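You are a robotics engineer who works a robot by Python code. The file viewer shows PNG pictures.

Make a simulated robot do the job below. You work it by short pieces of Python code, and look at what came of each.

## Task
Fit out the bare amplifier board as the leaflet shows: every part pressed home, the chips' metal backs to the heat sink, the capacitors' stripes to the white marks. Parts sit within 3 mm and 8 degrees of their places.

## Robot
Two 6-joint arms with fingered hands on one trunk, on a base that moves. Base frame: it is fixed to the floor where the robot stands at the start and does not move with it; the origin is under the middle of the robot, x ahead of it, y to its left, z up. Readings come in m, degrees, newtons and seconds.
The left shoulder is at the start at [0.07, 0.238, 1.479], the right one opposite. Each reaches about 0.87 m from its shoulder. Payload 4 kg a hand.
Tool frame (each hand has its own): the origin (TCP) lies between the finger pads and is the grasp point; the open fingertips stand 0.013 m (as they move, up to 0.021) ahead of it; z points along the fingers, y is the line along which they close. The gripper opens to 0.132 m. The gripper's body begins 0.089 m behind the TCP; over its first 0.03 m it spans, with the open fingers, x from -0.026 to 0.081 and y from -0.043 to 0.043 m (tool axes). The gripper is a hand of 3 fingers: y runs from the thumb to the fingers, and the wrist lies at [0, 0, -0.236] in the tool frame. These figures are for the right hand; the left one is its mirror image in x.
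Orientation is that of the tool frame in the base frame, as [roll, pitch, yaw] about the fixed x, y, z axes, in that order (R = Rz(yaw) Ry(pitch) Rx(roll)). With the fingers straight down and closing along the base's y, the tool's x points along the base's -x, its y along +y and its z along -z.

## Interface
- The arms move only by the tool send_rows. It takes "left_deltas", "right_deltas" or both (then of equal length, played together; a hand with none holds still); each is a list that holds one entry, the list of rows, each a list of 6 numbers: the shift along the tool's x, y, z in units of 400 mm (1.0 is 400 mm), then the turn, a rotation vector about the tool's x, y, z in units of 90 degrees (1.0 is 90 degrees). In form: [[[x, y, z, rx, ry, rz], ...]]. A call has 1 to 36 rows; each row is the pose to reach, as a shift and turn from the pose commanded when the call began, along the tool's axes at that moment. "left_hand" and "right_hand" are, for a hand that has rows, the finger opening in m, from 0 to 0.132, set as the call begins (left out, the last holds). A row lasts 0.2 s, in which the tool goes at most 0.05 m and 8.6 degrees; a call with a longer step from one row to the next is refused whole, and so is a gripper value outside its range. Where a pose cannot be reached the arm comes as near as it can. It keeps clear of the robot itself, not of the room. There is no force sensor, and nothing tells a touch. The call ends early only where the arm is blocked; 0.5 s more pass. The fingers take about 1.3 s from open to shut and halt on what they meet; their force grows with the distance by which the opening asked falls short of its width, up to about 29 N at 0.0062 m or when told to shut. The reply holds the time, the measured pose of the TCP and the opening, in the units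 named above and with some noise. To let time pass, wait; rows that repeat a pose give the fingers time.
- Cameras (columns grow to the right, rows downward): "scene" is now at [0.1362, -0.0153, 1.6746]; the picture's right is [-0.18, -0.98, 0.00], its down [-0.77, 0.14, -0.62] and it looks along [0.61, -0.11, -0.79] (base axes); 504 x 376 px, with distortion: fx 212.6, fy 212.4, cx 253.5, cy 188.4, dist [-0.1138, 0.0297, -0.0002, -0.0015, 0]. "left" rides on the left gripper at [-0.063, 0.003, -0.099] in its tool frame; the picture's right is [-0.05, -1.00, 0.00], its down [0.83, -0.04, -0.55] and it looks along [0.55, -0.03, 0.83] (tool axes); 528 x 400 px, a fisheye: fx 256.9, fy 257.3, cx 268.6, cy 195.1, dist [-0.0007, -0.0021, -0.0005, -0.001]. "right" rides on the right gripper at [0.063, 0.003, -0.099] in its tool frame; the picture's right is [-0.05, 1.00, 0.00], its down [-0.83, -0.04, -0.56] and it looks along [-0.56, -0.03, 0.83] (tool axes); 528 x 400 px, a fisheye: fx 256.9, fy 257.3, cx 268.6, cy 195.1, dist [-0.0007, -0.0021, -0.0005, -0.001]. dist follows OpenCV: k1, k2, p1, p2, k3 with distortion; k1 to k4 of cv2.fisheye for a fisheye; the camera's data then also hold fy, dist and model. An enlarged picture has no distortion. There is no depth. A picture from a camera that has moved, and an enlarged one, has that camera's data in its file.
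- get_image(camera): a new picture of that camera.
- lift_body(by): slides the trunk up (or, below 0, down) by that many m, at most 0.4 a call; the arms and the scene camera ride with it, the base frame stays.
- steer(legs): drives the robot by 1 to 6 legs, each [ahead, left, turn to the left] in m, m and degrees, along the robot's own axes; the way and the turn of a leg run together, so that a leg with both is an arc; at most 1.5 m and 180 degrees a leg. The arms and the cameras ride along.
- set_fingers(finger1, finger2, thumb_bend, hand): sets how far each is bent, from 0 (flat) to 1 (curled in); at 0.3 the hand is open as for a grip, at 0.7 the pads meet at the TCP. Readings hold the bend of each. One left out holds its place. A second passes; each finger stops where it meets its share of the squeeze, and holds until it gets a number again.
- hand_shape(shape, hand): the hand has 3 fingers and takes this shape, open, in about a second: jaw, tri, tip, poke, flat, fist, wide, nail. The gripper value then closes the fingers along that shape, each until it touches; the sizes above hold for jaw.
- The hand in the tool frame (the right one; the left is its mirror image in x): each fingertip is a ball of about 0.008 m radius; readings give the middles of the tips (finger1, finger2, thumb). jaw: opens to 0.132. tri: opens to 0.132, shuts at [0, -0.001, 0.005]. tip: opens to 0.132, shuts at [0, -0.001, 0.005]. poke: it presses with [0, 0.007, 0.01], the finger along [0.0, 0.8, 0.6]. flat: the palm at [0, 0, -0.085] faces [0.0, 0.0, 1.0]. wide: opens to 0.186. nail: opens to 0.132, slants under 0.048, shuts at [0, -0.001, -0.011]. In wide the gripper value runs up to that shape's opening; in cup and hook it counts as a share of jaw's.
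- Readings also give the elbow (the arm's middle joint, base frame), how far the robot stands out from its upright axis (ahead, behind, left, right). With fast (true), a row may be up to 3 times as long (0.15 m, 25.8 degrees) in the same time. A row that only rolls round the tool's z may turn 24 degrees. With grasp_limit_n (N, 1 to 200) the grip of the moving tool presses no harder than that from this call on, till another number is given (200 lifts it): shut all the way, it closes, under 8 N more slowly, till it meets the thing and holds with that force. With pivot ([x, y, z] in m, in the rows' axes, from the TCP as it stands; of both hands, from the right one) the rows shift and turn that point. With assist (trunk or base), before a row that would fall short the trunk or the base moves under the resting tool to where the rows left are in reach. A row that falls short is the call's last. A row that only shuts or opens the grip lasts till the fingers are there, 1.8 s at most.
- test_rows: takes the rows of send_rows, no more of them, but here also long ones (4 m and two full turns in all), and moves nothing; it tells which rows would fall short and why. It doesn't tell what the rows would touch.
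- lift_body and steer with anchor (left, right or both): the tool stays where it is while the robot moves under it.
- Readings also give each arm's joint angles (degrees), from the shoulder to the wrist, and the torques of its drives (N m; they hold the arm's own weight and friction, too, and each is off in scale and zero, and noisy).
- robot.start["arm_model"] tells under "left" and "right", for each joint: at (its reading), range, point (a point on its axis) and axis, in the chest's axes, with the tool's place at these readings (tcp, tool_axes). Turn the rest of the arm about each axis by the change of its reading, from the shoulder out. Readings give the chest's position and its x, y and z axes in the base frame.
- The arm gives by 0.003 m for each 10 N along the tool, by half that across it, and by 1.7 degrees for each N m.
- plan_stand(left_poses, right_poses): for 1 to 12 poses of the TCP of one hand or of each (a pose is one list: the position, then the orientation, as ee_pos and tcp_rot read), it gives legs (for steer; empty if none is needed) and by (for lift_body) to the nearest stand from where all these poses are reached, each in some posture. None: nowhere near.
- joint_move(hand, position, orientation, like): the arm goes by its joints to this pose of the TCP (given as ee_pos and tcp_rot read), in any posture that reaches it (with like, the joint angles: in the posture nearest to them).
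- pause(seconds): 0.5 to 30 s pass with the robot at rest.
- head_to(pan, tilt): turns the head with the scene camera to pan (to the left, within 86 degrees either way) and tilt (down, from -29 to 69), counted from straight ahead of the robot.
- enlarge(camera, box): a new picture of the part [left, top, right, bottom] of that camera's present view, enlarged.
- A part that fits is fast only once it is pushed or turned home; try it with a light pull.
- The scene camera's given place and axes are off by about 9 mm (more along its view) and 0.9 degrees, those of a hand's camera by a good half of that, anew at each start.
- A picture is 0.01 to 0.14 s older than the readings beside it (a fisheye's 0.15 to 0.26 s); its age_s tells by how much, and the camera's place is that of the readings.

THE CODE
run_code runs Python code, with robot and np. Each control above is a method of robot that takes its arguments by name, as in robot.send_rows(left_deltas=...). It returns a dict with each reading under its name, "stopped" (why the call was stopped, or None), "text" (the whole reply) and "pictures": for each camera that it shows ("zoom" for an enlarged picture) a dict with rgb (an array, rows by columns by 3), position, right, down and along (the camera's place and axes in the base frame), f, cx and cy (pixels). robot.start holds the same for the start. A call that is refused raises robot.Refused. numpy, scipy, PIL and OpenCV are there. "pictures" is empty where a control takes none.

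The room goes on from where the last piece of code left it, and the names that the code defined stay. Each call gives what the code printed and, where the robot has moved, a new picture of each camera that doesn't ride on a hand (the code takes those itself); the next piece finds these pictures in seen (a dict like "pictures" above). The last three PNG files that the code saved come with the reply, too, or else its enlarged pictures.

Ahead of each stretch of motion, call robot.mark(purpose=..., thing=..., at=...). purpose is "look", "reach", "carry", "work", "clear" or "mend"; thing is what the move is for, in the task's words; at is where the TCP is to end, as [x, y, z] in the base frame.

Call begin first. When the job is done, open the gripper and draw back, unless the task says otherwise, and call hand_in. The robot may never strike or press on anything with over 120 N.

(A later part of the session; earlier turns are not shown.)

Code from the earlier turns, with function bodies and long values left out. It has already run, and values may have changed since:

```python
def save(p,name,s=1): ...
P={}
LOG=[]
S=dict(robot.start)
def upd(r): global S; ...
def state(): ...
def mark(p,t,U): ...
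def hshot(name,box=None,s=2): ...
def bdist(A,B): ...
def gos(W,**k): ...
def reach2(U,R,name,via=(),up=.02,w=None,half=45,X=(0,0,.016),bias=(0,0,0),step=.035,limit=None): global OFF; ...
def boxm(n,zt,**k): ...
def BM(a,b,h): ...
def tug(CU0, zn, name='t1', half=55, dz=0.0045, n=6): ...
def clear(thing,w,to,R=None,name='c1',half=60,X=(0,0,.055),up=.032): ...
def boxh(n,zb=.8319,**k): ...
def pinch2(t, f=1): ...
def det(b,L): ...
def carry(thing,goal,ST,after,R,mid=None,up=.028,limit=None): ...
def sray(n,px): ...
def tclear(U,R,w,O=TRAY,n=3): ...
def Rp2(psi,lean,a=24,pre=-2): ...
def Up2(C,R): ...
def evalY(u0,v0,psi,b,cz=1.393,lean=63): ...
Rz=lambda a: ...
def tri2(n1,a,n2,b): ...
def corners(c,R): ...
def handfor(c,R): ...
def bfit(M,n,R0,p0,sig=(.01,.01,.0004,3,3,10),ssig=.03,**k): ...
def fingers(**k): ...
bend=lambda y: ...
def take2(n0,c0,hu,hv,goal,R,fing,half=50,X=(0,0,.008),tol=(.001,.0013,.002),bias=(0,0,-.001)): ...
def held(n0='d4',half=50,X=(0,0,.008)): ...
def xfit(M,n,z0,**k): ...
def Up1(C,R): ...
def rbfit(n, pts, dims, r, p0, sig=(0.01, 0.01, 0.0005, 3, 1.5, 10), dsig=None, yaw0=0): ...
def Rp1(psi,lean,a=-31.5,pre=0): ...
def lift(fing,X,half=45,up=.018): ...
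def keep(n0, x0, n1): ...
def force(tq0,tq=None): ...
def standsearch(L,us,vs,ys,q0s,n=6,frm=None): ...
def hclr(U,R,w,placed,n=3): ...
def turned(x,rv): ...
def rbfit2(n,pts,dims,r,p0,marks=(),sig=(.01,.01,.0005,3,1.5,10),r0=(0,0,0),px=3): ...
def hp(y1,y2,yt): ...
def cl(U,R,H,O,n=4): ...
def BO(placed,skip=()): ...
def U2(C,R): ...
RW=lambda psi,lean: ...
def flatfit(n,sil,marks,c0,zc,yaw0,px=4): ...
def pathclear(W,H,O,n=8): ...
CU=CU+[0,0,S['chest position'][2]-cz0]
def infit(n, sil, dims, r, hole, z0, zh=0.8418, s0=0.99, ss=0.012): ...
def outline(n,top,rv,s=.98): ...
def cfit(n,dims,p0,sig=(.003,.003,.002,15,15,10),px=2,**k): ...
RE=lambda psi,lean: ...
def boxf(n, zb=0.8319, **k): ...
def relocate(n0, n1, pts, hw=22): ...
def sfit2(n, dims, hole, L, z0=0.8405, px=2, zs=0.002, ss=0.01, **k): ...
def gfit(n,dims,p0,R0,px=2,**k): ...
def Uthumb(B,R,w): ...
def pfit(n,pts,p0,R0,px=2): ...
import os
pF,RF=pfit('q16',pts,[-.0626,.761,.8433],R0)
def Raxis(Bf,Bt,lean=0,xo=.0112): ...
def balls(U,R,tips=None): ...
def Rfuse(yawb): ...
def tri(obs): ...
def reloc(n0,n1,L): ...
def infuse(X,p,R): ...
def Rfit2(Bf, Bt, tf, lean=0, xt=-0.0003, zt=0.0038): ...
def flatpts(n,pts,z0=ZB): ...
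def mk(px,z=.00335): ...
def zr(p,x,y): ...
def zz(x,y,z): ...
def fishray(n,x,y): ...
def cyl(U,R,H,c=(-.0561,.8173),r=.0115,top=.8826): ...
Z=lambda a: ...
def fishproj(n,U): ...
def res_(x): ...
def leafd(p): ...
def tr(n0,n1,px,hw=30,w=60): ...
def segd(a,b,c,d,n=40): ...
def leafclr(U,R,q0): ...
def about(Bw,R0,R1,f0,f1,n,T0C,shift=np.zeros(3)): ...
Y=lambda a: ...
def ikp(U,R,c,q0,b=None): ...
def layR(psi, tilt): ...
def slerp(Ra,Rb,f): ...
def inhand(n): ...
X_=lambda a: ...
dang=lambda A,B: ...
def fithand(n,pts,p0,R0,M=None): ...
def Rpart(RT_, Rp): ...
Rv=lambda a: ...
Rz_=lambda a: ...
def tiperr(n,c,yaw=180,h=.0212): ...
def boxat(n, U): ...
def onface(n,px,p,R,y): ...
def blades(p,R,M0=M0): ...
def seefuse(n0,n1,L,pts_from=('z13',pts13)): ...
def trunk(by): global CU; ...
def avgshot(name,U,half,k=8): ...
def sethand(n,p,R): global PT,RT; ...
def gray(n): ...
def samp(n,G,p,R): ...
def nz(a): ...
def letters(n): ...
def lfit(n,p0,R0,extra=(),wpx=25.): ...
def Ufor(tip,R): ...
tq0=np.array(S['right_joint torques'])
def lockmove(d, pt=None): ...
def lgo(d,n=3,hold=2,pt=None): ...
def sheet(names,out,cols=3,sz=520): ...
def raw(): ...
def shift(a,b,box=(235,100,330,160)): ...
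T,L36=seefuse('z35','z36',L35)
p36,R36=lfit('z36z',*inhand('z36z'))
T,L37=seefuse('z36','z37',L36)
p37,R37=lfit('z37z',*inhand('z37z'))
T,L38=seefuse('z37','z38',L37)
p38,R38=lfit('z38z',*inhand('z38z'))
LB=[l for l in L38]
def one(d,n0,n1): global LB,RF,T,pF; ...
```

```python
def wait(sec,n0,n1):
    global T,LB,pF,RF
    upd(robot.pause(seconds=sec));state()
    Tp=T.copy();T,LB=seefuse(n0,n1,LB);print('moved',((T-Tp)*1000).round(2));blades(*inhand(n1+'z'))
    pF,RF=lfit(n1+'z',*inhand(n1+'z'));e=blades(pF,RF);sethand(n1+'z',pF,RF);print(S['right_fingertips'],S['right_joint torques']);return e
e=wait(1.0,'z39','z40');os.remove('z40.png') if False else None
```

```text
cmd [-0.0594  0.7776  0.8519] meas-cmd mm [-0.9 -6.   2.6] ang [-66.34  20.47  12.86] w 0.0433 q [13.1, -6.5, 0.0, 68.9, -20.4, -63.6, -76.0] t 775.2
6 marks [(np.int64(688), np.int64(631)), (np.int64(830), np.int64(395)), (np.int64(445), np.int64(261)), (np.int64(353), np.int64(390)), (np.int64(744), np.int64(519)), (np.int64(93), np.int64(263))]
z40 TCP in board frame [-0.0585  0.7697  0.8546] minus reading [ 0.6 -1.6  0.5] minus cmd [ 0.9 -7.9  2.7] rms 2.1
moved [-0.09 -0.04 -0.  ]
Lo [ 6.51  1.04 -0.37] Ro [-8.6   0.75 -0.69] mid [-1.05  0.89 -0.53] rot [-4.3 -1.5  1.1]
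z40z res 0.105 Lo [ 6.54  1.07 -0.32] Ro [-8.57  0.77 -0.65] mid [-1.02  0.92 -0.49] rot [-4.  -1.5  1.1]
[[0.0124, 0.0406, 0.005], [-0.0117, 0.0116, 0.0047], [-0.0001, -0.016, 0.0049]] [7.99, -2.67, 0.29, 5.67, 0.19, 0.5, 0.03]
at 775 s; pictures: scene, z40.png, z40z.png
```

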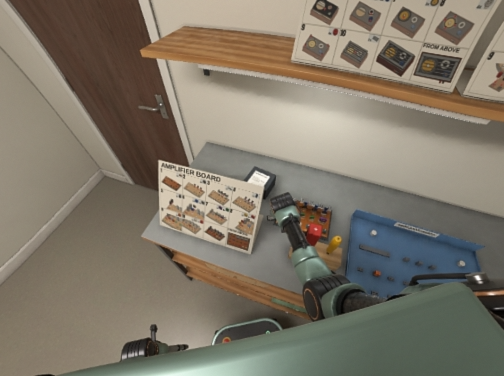

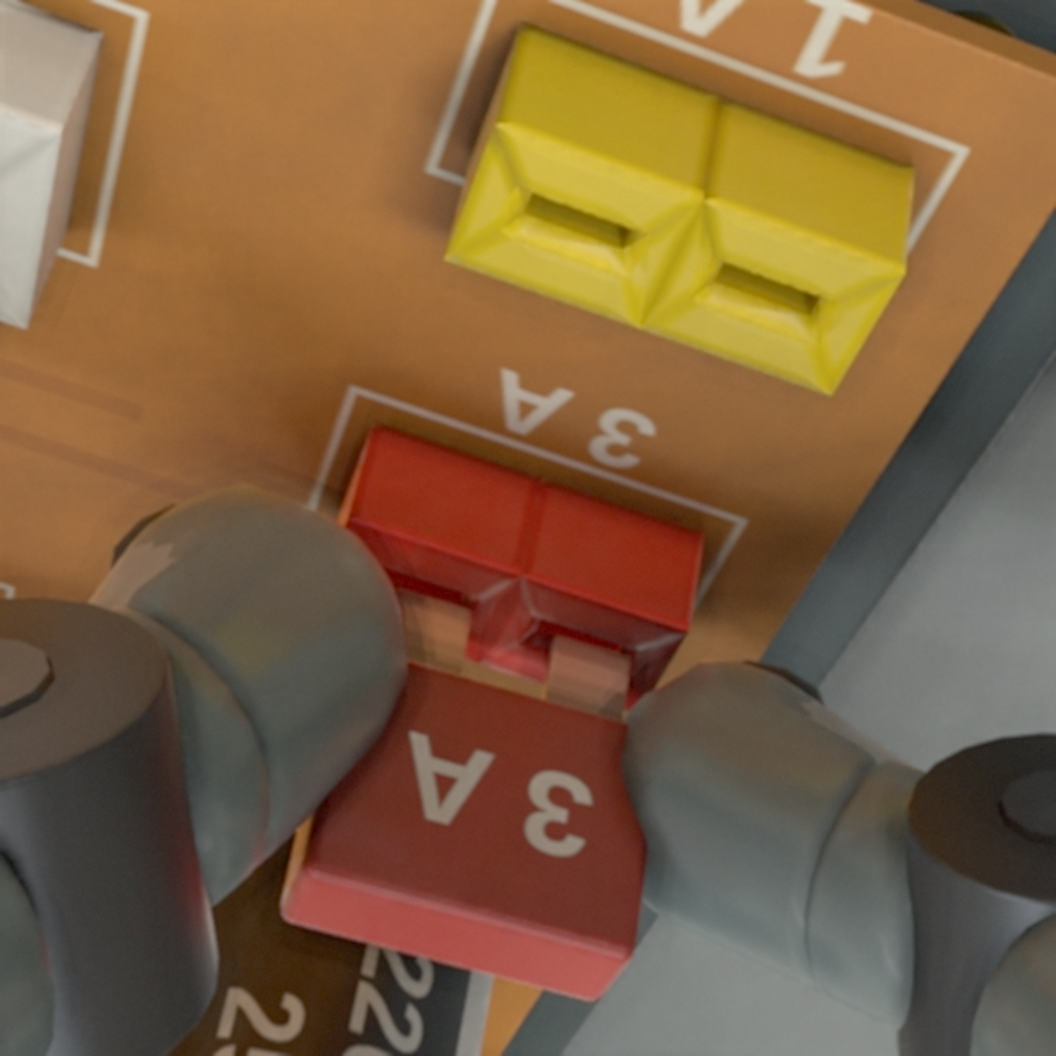

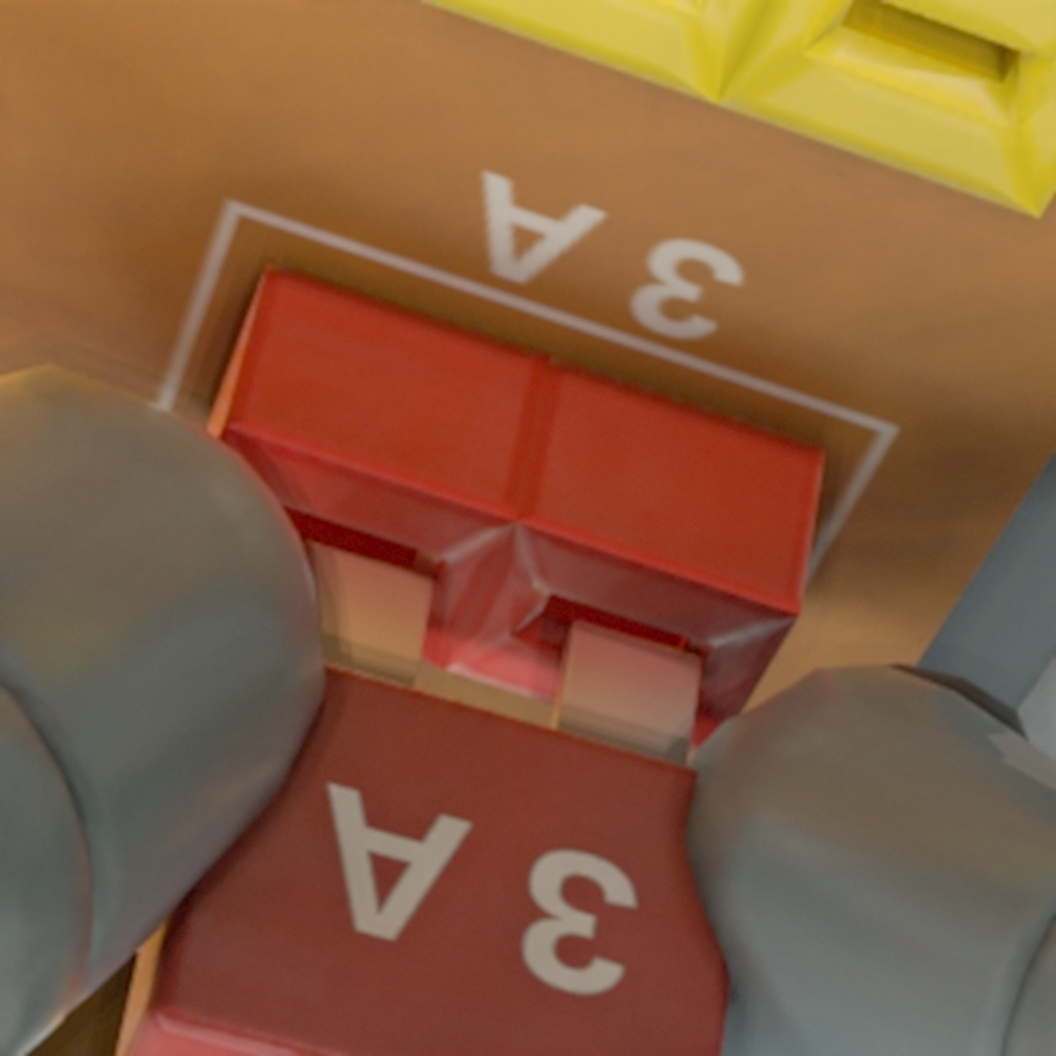

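```python
r=robot.enlarge(camera='scene',box=[245,170,335,260]);save(r['pictures']['zoom'],'sz.png',2)
for l in LOG[-24:]: print(l['clock'],np.round(l['right_joint torques'],2))
print(balls(T,P['z40']['CR']))
hshot('w4',None,2)
```

```text
752.0 [ 7.41 -1.89  0.25  5.65 -0.24  0.54  0.08]
752.8 [ 7.13 -1.74  0.27  6.01 -0.11  0.47  0.03]
753.7 [ 6.63 -0.82  0.23  6.   -0.07  0.35  0.01]
754.8 [ 6.96 -1.46  0.26  5.83 -0.17  0.5   0.04]
756.3 [ 7.55 -1.12  0.23  6.   -0.07  0.44  0.02]
757.2 [ 8.28 -2.07  0.25  5.56 -0.27  0.43  0.08]
757.8 [ 7.9  -1.04  0.28  5.74 -0.13  0.3   0.03]
758.5 [ 8.21 -1.11  0.23  5.92 -0.15  0.36  0.05]
759.9 [ 7.77 -2.08  0.29  5.84 -0.12  0.26  0.03]
760.8 [ 7.82 -1.66  0.25  5.61 -0.17  0.34  0.03]
762.1 [ 8.24 -1.04  0.25  5.63 -0.15  0.32  0.03]
762.9 [ 7.57 -2.06  0.25  5.74 -0.23  0.39  0.06]
764.2 [ 7.77 -2.14  0.32  5.84 -0.09  0.35  0.04]
765.6 [ 7.92 -1.56  0.2   5.69 -0.19  0.29  0.03]
766.7 [ 8.13 -1.96  0.27  5.69 -0.16  0.35  0.04]
768.0 [ 7.79 -1.31  0.21  5.9  -0.09  0.34  0.03]
768.6 [ 7.82 -0.94  0.25  5.41 -0.21  0.28  0.04]
769.7 [ 7.49 -0.53  0.17  5.4  -0.43  0.03  0.05]
771.4 [ 7.56 -2.28  0.25  5.47 -0.03  0.26  0.06]
772.3 [ 7.69 -2.46  0.2   5.73 -0.06  0.34  0.03]
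773.0 [ 8.05 -2.62  0.16  5.68  0.02  0.43  0.05]
774.0 [ 7.76 -3.1   0.26  5.88  0.13  0.47  0.02]
774.2 [ 7.94 -2.88  0.23  5.7   0.21  0.51  0.02]
775.2 [ 7.99 -2.67  0.29  5.67  0.19  0.5   0.03]
[[-0.0911  0.7467  0.8391]
 [-0.0737  0.7774  0.8525]
 [-0.0438  0.7774  0.8526]]
at 775 s; pictures: sz.png, w4.png
```

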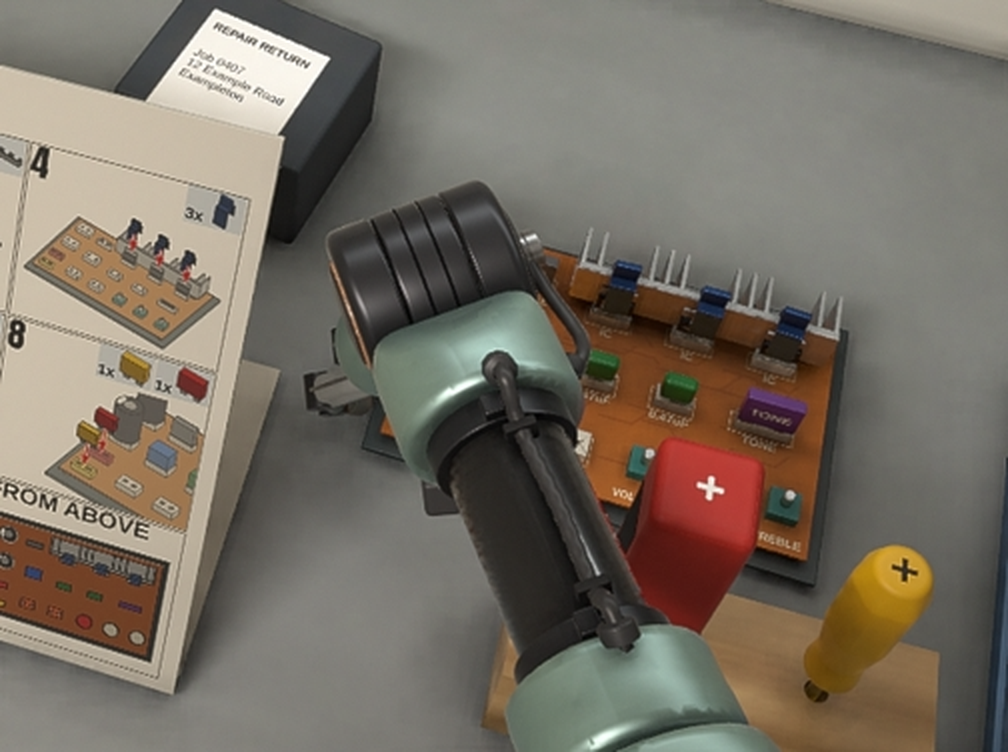

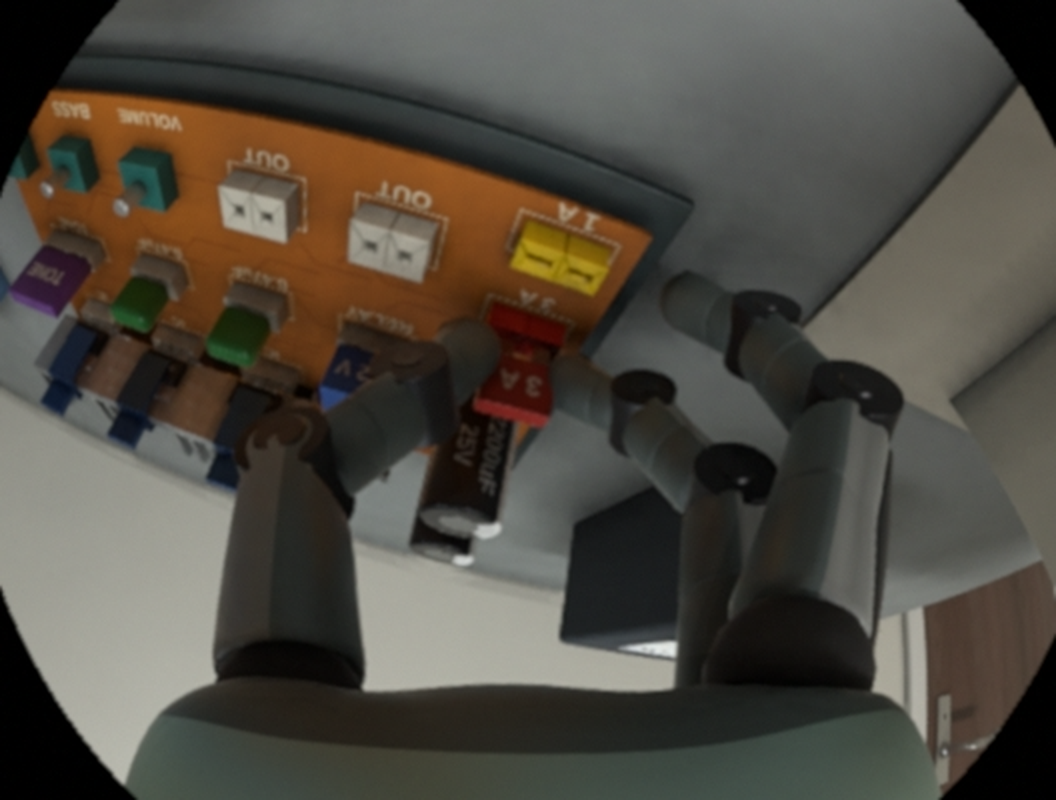

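```python
def one(d,n0,n1,hold=1):
    global T,LB,pF,RF
    gos([CU+np.array(d)/1000],n=1,hold=hold)
    Tp=T.copy();T,LB=seefuse(n0,n1,LB);print('moved',((T-Tp)*1000).round(2));blades(*inhand(n1+'z'))
    pF,RF=lfit(n1+'z',*inhand(n1+'z'));e=blades(pF,RF);sethand(n1+'z',pF,RF);print(S['right_joint torques'],infuse(balls(T,P[n1]['CR'])[1:],pF,RF).tolist());return e
e=one([.7,0,-.3],'z40','z41')
```

```text
cmd [-0.0587  0.7776  0.8516] meas-cmd mm [-1.4 -6.   2.5] ang [-66.29  20.5   12.94] w 0.0432 q [13.1, -6.4, 0.0, 68.9, -20.4, -63.4, -76.0] t 775.7
6 marks [(np.int64(692), np.int64(633)), (np.int64(835), np.int64(397)), (np.int64(449), np.int64(263)), (np.int64(356), np.int64(392)), (np.int64(748), np.int64(521)), (np.int64(96), np.int64(265))]
z41 TCP in board frame [-0.0583  0.7699  0.8543] minus reading [ 0.5 -1.4  0.6] minus cmd [ 0.4 -7.7  2.7] rms 2.0
moved [ 0.21  0.2  -0.26]
Lo [ 6.73  1.29 -0.58] Ro [-8.38  0.97 -0.89] mid [-0.83  1.13 -0.73] rot [-3.9 -1.4  1.2]
z41z res 0.119 Lo [ 6.47  1.11 -0.4 ] Ro [-8.64  0.77 -0.59] mid [-1.09  0.94 -0.5 ] rot [-4.6 -1.   1.3]
[7.2, -1.54, 0.28, 5.55, 0.07, 0.29, 0.02] [[14.3, 3.1, -11.7], [-15.6, 3.7, -12.2]]
at 776 s; pictures: scene, z41.png, z41z.png
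```

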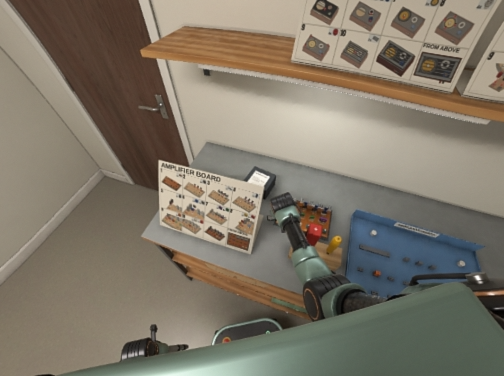

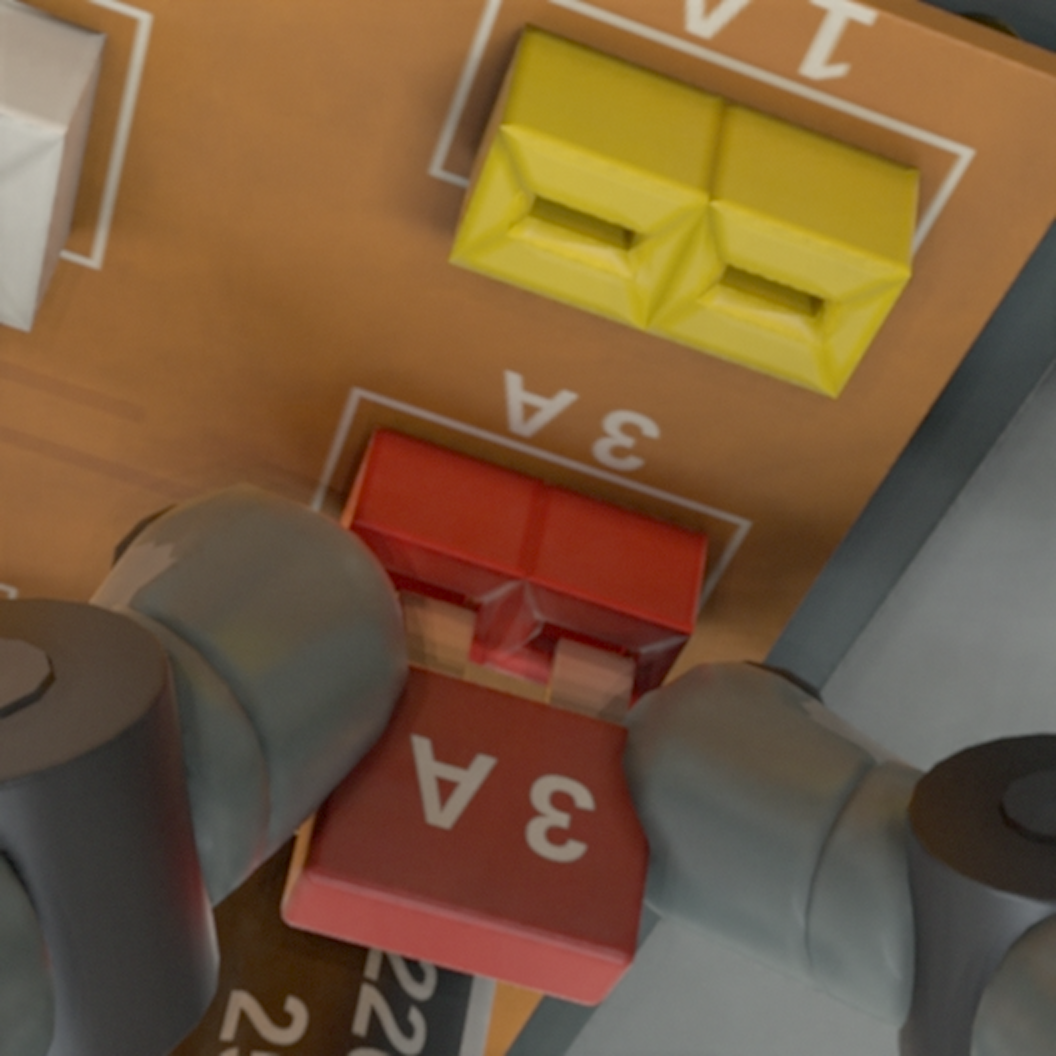

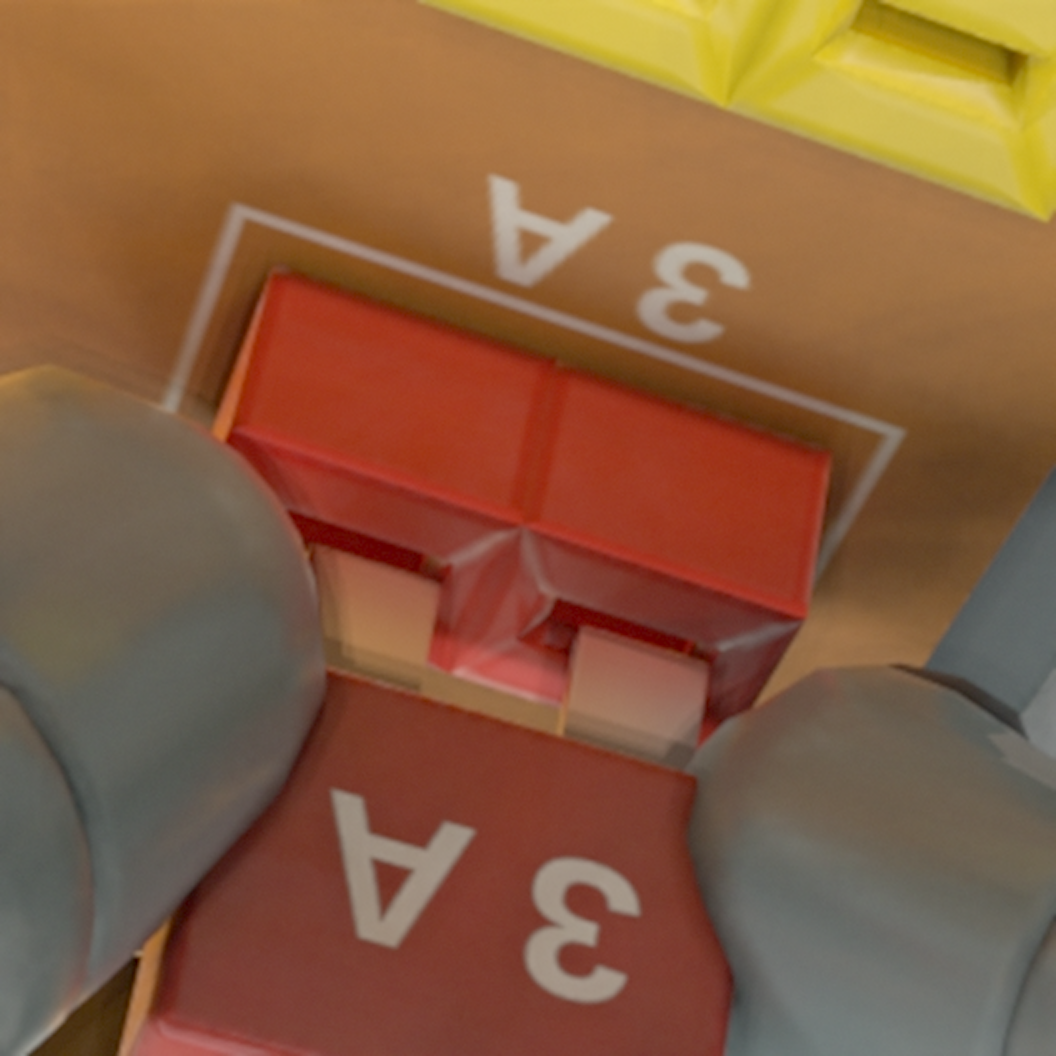

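```python
e=one([.7,-.1,-.1],'z41','z42')
```

```text
cmd [-0.058   0.7775  0.8515] meas-cmd mm [-2.2 -7.5  2. ] ang [-66.33  20.48  13.  ] w 0.0431 q [12.8, -6.4, 0.0, 69.1, -20.3, -63.4, -76.1] t 776.2
6 marks [(np.int64(693), np.int64(638)), (np.int64(836), np.int64(403)), (np.int64(451), np.int64(270)), (np.int64(357), np.int64(397)), (np.int64(749), np.int64(526)), (np.int64(97), np.int64(270))]
z42 TCP in board frame [-0.0581  0.7698  0.8541] minus reading [0.8 0.  1. ] minus cmd [-0.1 -7.8  2.6] rms 2.1
moved [ 0.17 -0.16 -0.22]
Lo [ 6.64  0.95 -0.63] Ro [-8.48  0.62 -0.8 ] mid [-0.92  0.79 -0.71] rot [-4.6 -0.9  1.2]
z42z res 0.109 Lo [ 6.47  1.09 -0.52] Ro [-8.64  0.77 -0.54] mid [-1.08  0.93 -0.53] rot [-3.7 -0.3  1.2]
[6.97, -1.29, 0.16, 5.4, -0.16, 0.14, 0.02] [[14.3, 3.1, -12.0], [-15.7, 3.7, -12.2]]
at 776 s; pictures: scene, z42.png, z42z.png
```

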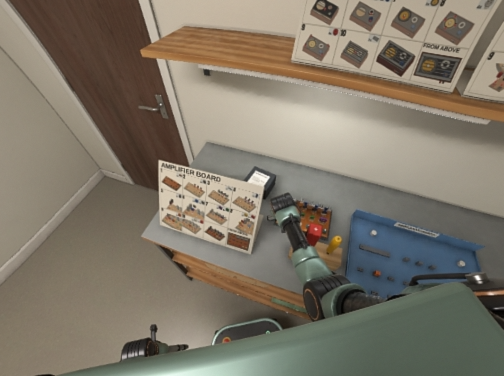

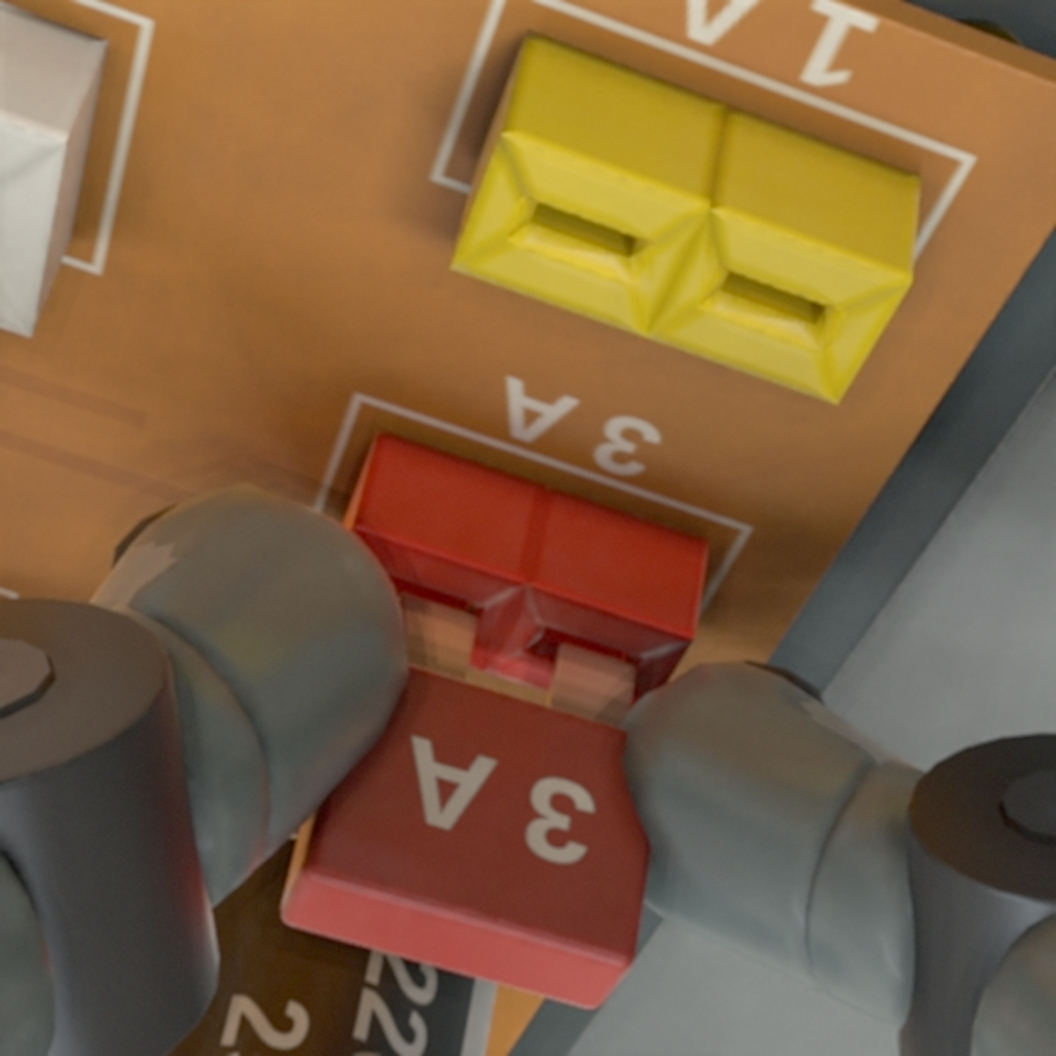

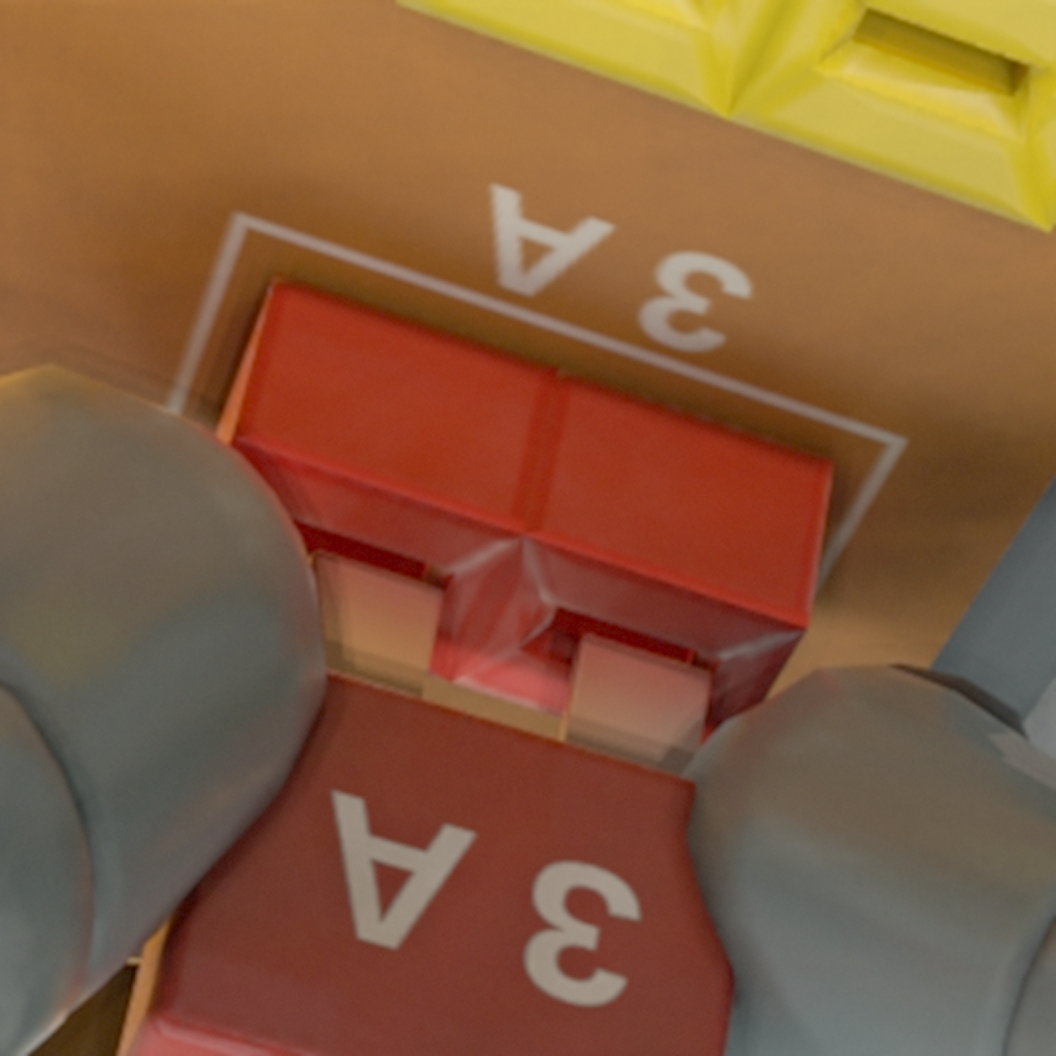

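```python
e=one([.7,1.2,.2],'z42','z43')
```

```text
cmd [-0.0573  0.7787  0.8517] meas-cmd mm [-1.9 -6.7  1.4] ang [-66.31  20.5   12.83] w 0.0432 q [13.1, -6.2, 0.0, 68.8, -20.1, -63.4, -76.1] t 776.7
6 marks [(np.int64(704), np.int64(646)), (np.int64(849), np.int64(413)), (np.int64(465), np.int64(280)), (np.int64(369), np.int64(406)), (np.int64(760), np.int64(534)), (np.int64(110), np.int64(279))]
z43 TCP in board frame [-0.0573  0.7696  0.8539] minus reading [ 0.6 -2.1  1.2] minus cmd [-0.  -9.1  2.2] rms 2.2
moved [ 0.78 -0.15 -0.2 ]
Lo [ 7.28  0.93 -0.72] Ro [-7.83  0.61 -0.77] mid [-0.27  0.77 -0.74] rot [-3.7 -0.4  1.2]
z43z res 0.113 Lo [ 6.66  1.06 -0.85] Ro [-8.46  0.79 -0.61] mid [-0.9   0.92 -0.73] rot [-1.8  0.7  1.1]
[7.61, -0.43, 0.23, 5.38, -0.19, 0.09, 0.04] [[13.0, 1.9, -12.9], [-16.1, 3.5, -11.8]]
at 777 s; pictures: scene, z43.png, z43z.png
```

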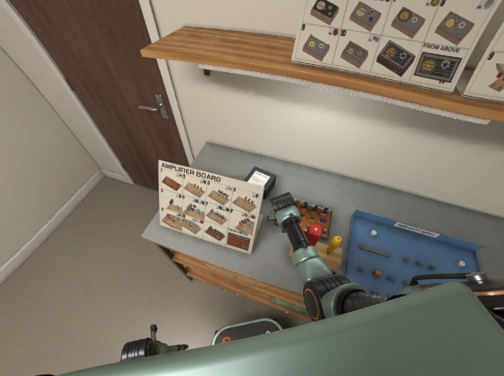

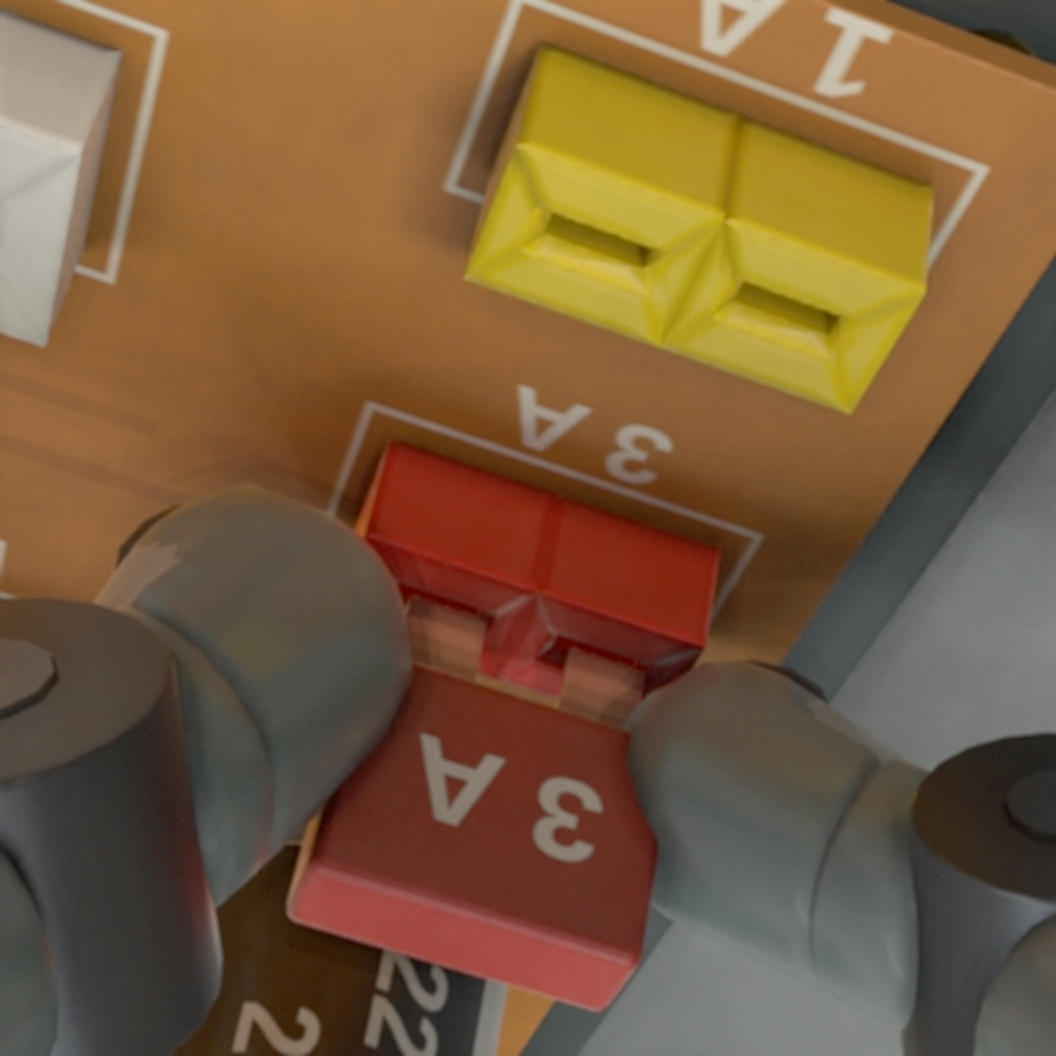

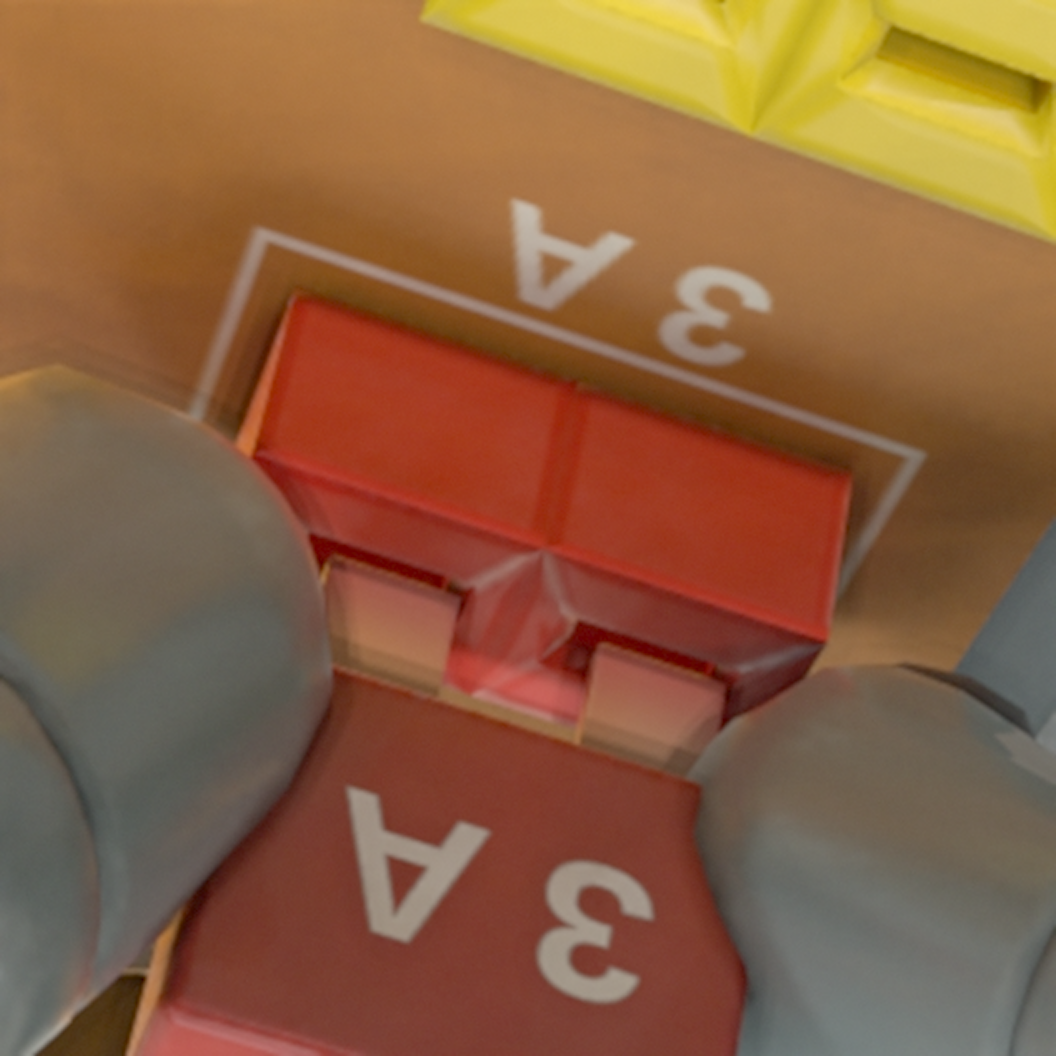

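```python
import inspect
T,LB=seefuse('z43','z44',LB);print(T)
pF,RF=lfit('z44z',*inhand('z44z'));blades(pF,RF)
print(S['right_joint torques'],S['right_fingertips'])
```

```text
6 marks [(np.int64(704), np.int64(646)), (np.int64(849), np.int64(413)), (np.int64(465), np.int64(280)), (np.int64(369), np.int64(406)), (np.int64(760), np.int64(534)), (np.int64(110), np.int64(279))]
z44 TCP in board frame [-0.0573  0.7696  0.8539] minus reading [ 0.6 -2.1  1.2] minus cmd [-0.  -9.1  2.2] rms 2.2
[-0.0573  0.7696  0.8539]
z44z res 0.113 Lo [ 6.65  1.07 -0.86] Ro [-8.46  0.79 -0.62] mid [-0.91  0.93 -0.74] rot [-1.8  0.7  1.1]
[7.61, -0.43, 0.23, 5.38, -0.19, 0.09, 0.04] [[0.0124, 0.0406, 0.005], [-0.012, 0.0106, 0.0058], [-0.0001, -0.016, 0.0049]]
at 777 s; pictures: z44.png, z44z.png
```

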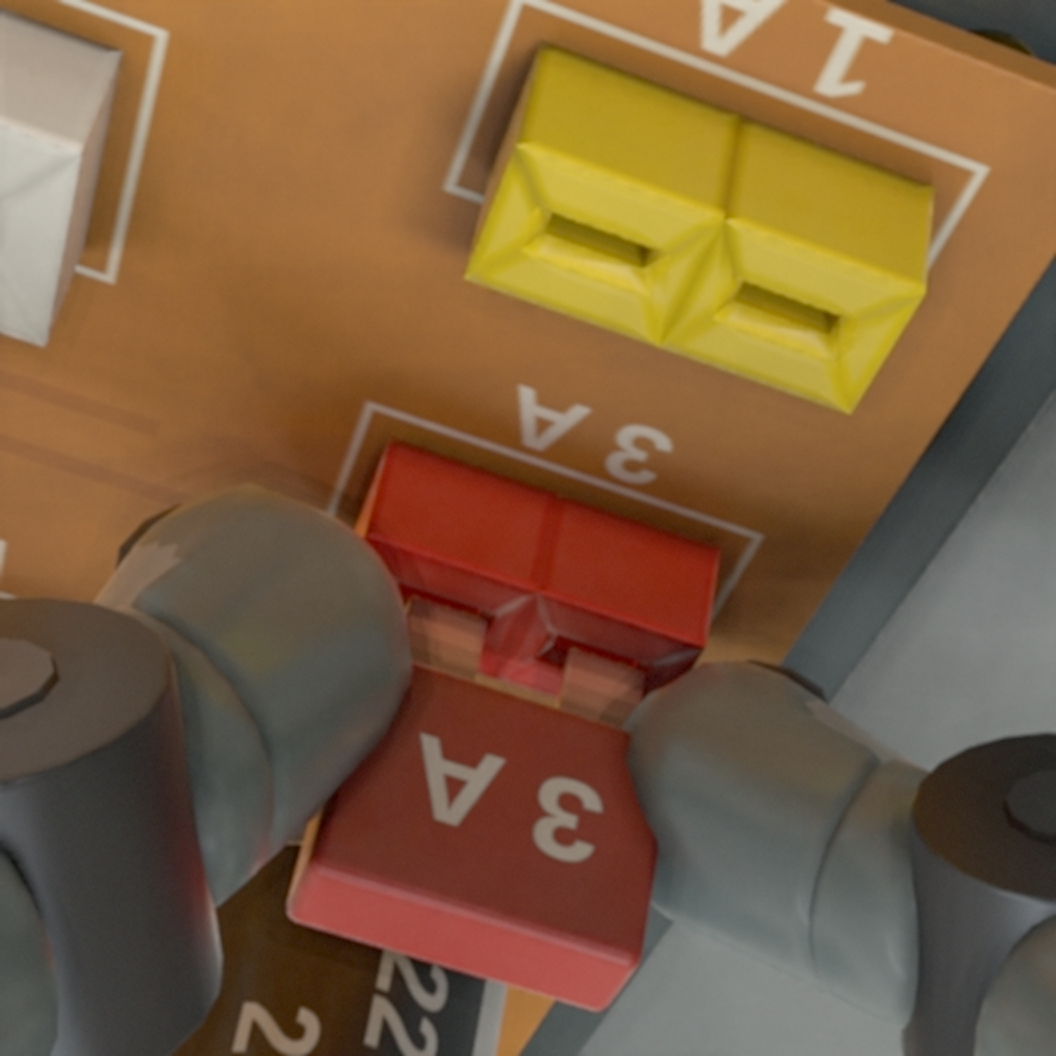

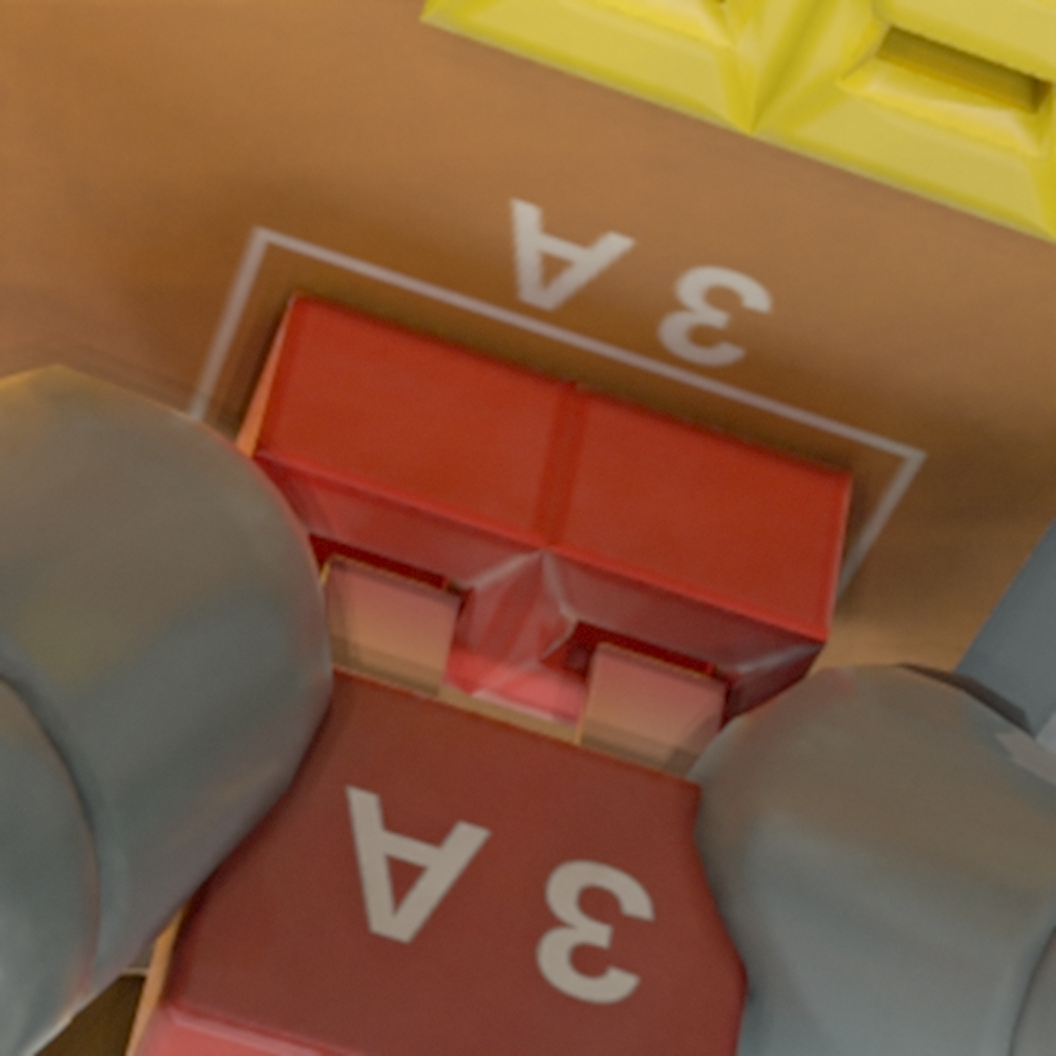

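```python
mark('carry','red fuse',CU)
e=one([.5,0,-.2],'z44','z45')
```

```text
cmd [-0.0568  0.7787  0.8515] meas-cmd mm [-3.  -5.6  1.4] ang [-66.33  20.49  12.87] w 0.0428 q [13.1, -6.1, 0.0, 68.8, -20.0, -63.3, -76.2] t 777.3
6 marks [(np.int64(714), np.int64(635)), (np.int64(862), np.int64(397)), (np.int64(476), np.int64(263)), (np.int64(377), np.int64(392)), (np.int64(771), np.int64(522)), (np.int64(116), np.int64(263))]
z45 TCP in board frame [-0.0572  0.771   0.8538] minus reading [ 1.4 -1.9  1.3] minus cmd [-0.4 -7.7  2.3] rms 2.3
moved [ 0.16  1.38 -0.07]
Lo [ 6.81  2.44 -0.92] Ro [-8.3   2.17 -0.67] mid [-0.75  2.3  -0.8 ] rot [-1.8  0.7  1.1]
z45z res 0.146 Lo [ 6.7   1.55 -1.17] Ro [-8.41  1.23 -0.84] mid [-0.85  1.39 -1.  ] rot [-9.5  0.9  1.3]
[6.92, -0.03, 0.29, 5.48, -0.3, 0.05, 0.0] [[13.8, 3.5, -13.7], [-16.4, 4.5, -11.3]]
at 777 s; pictures: scene, z45.png, z45z.png
```

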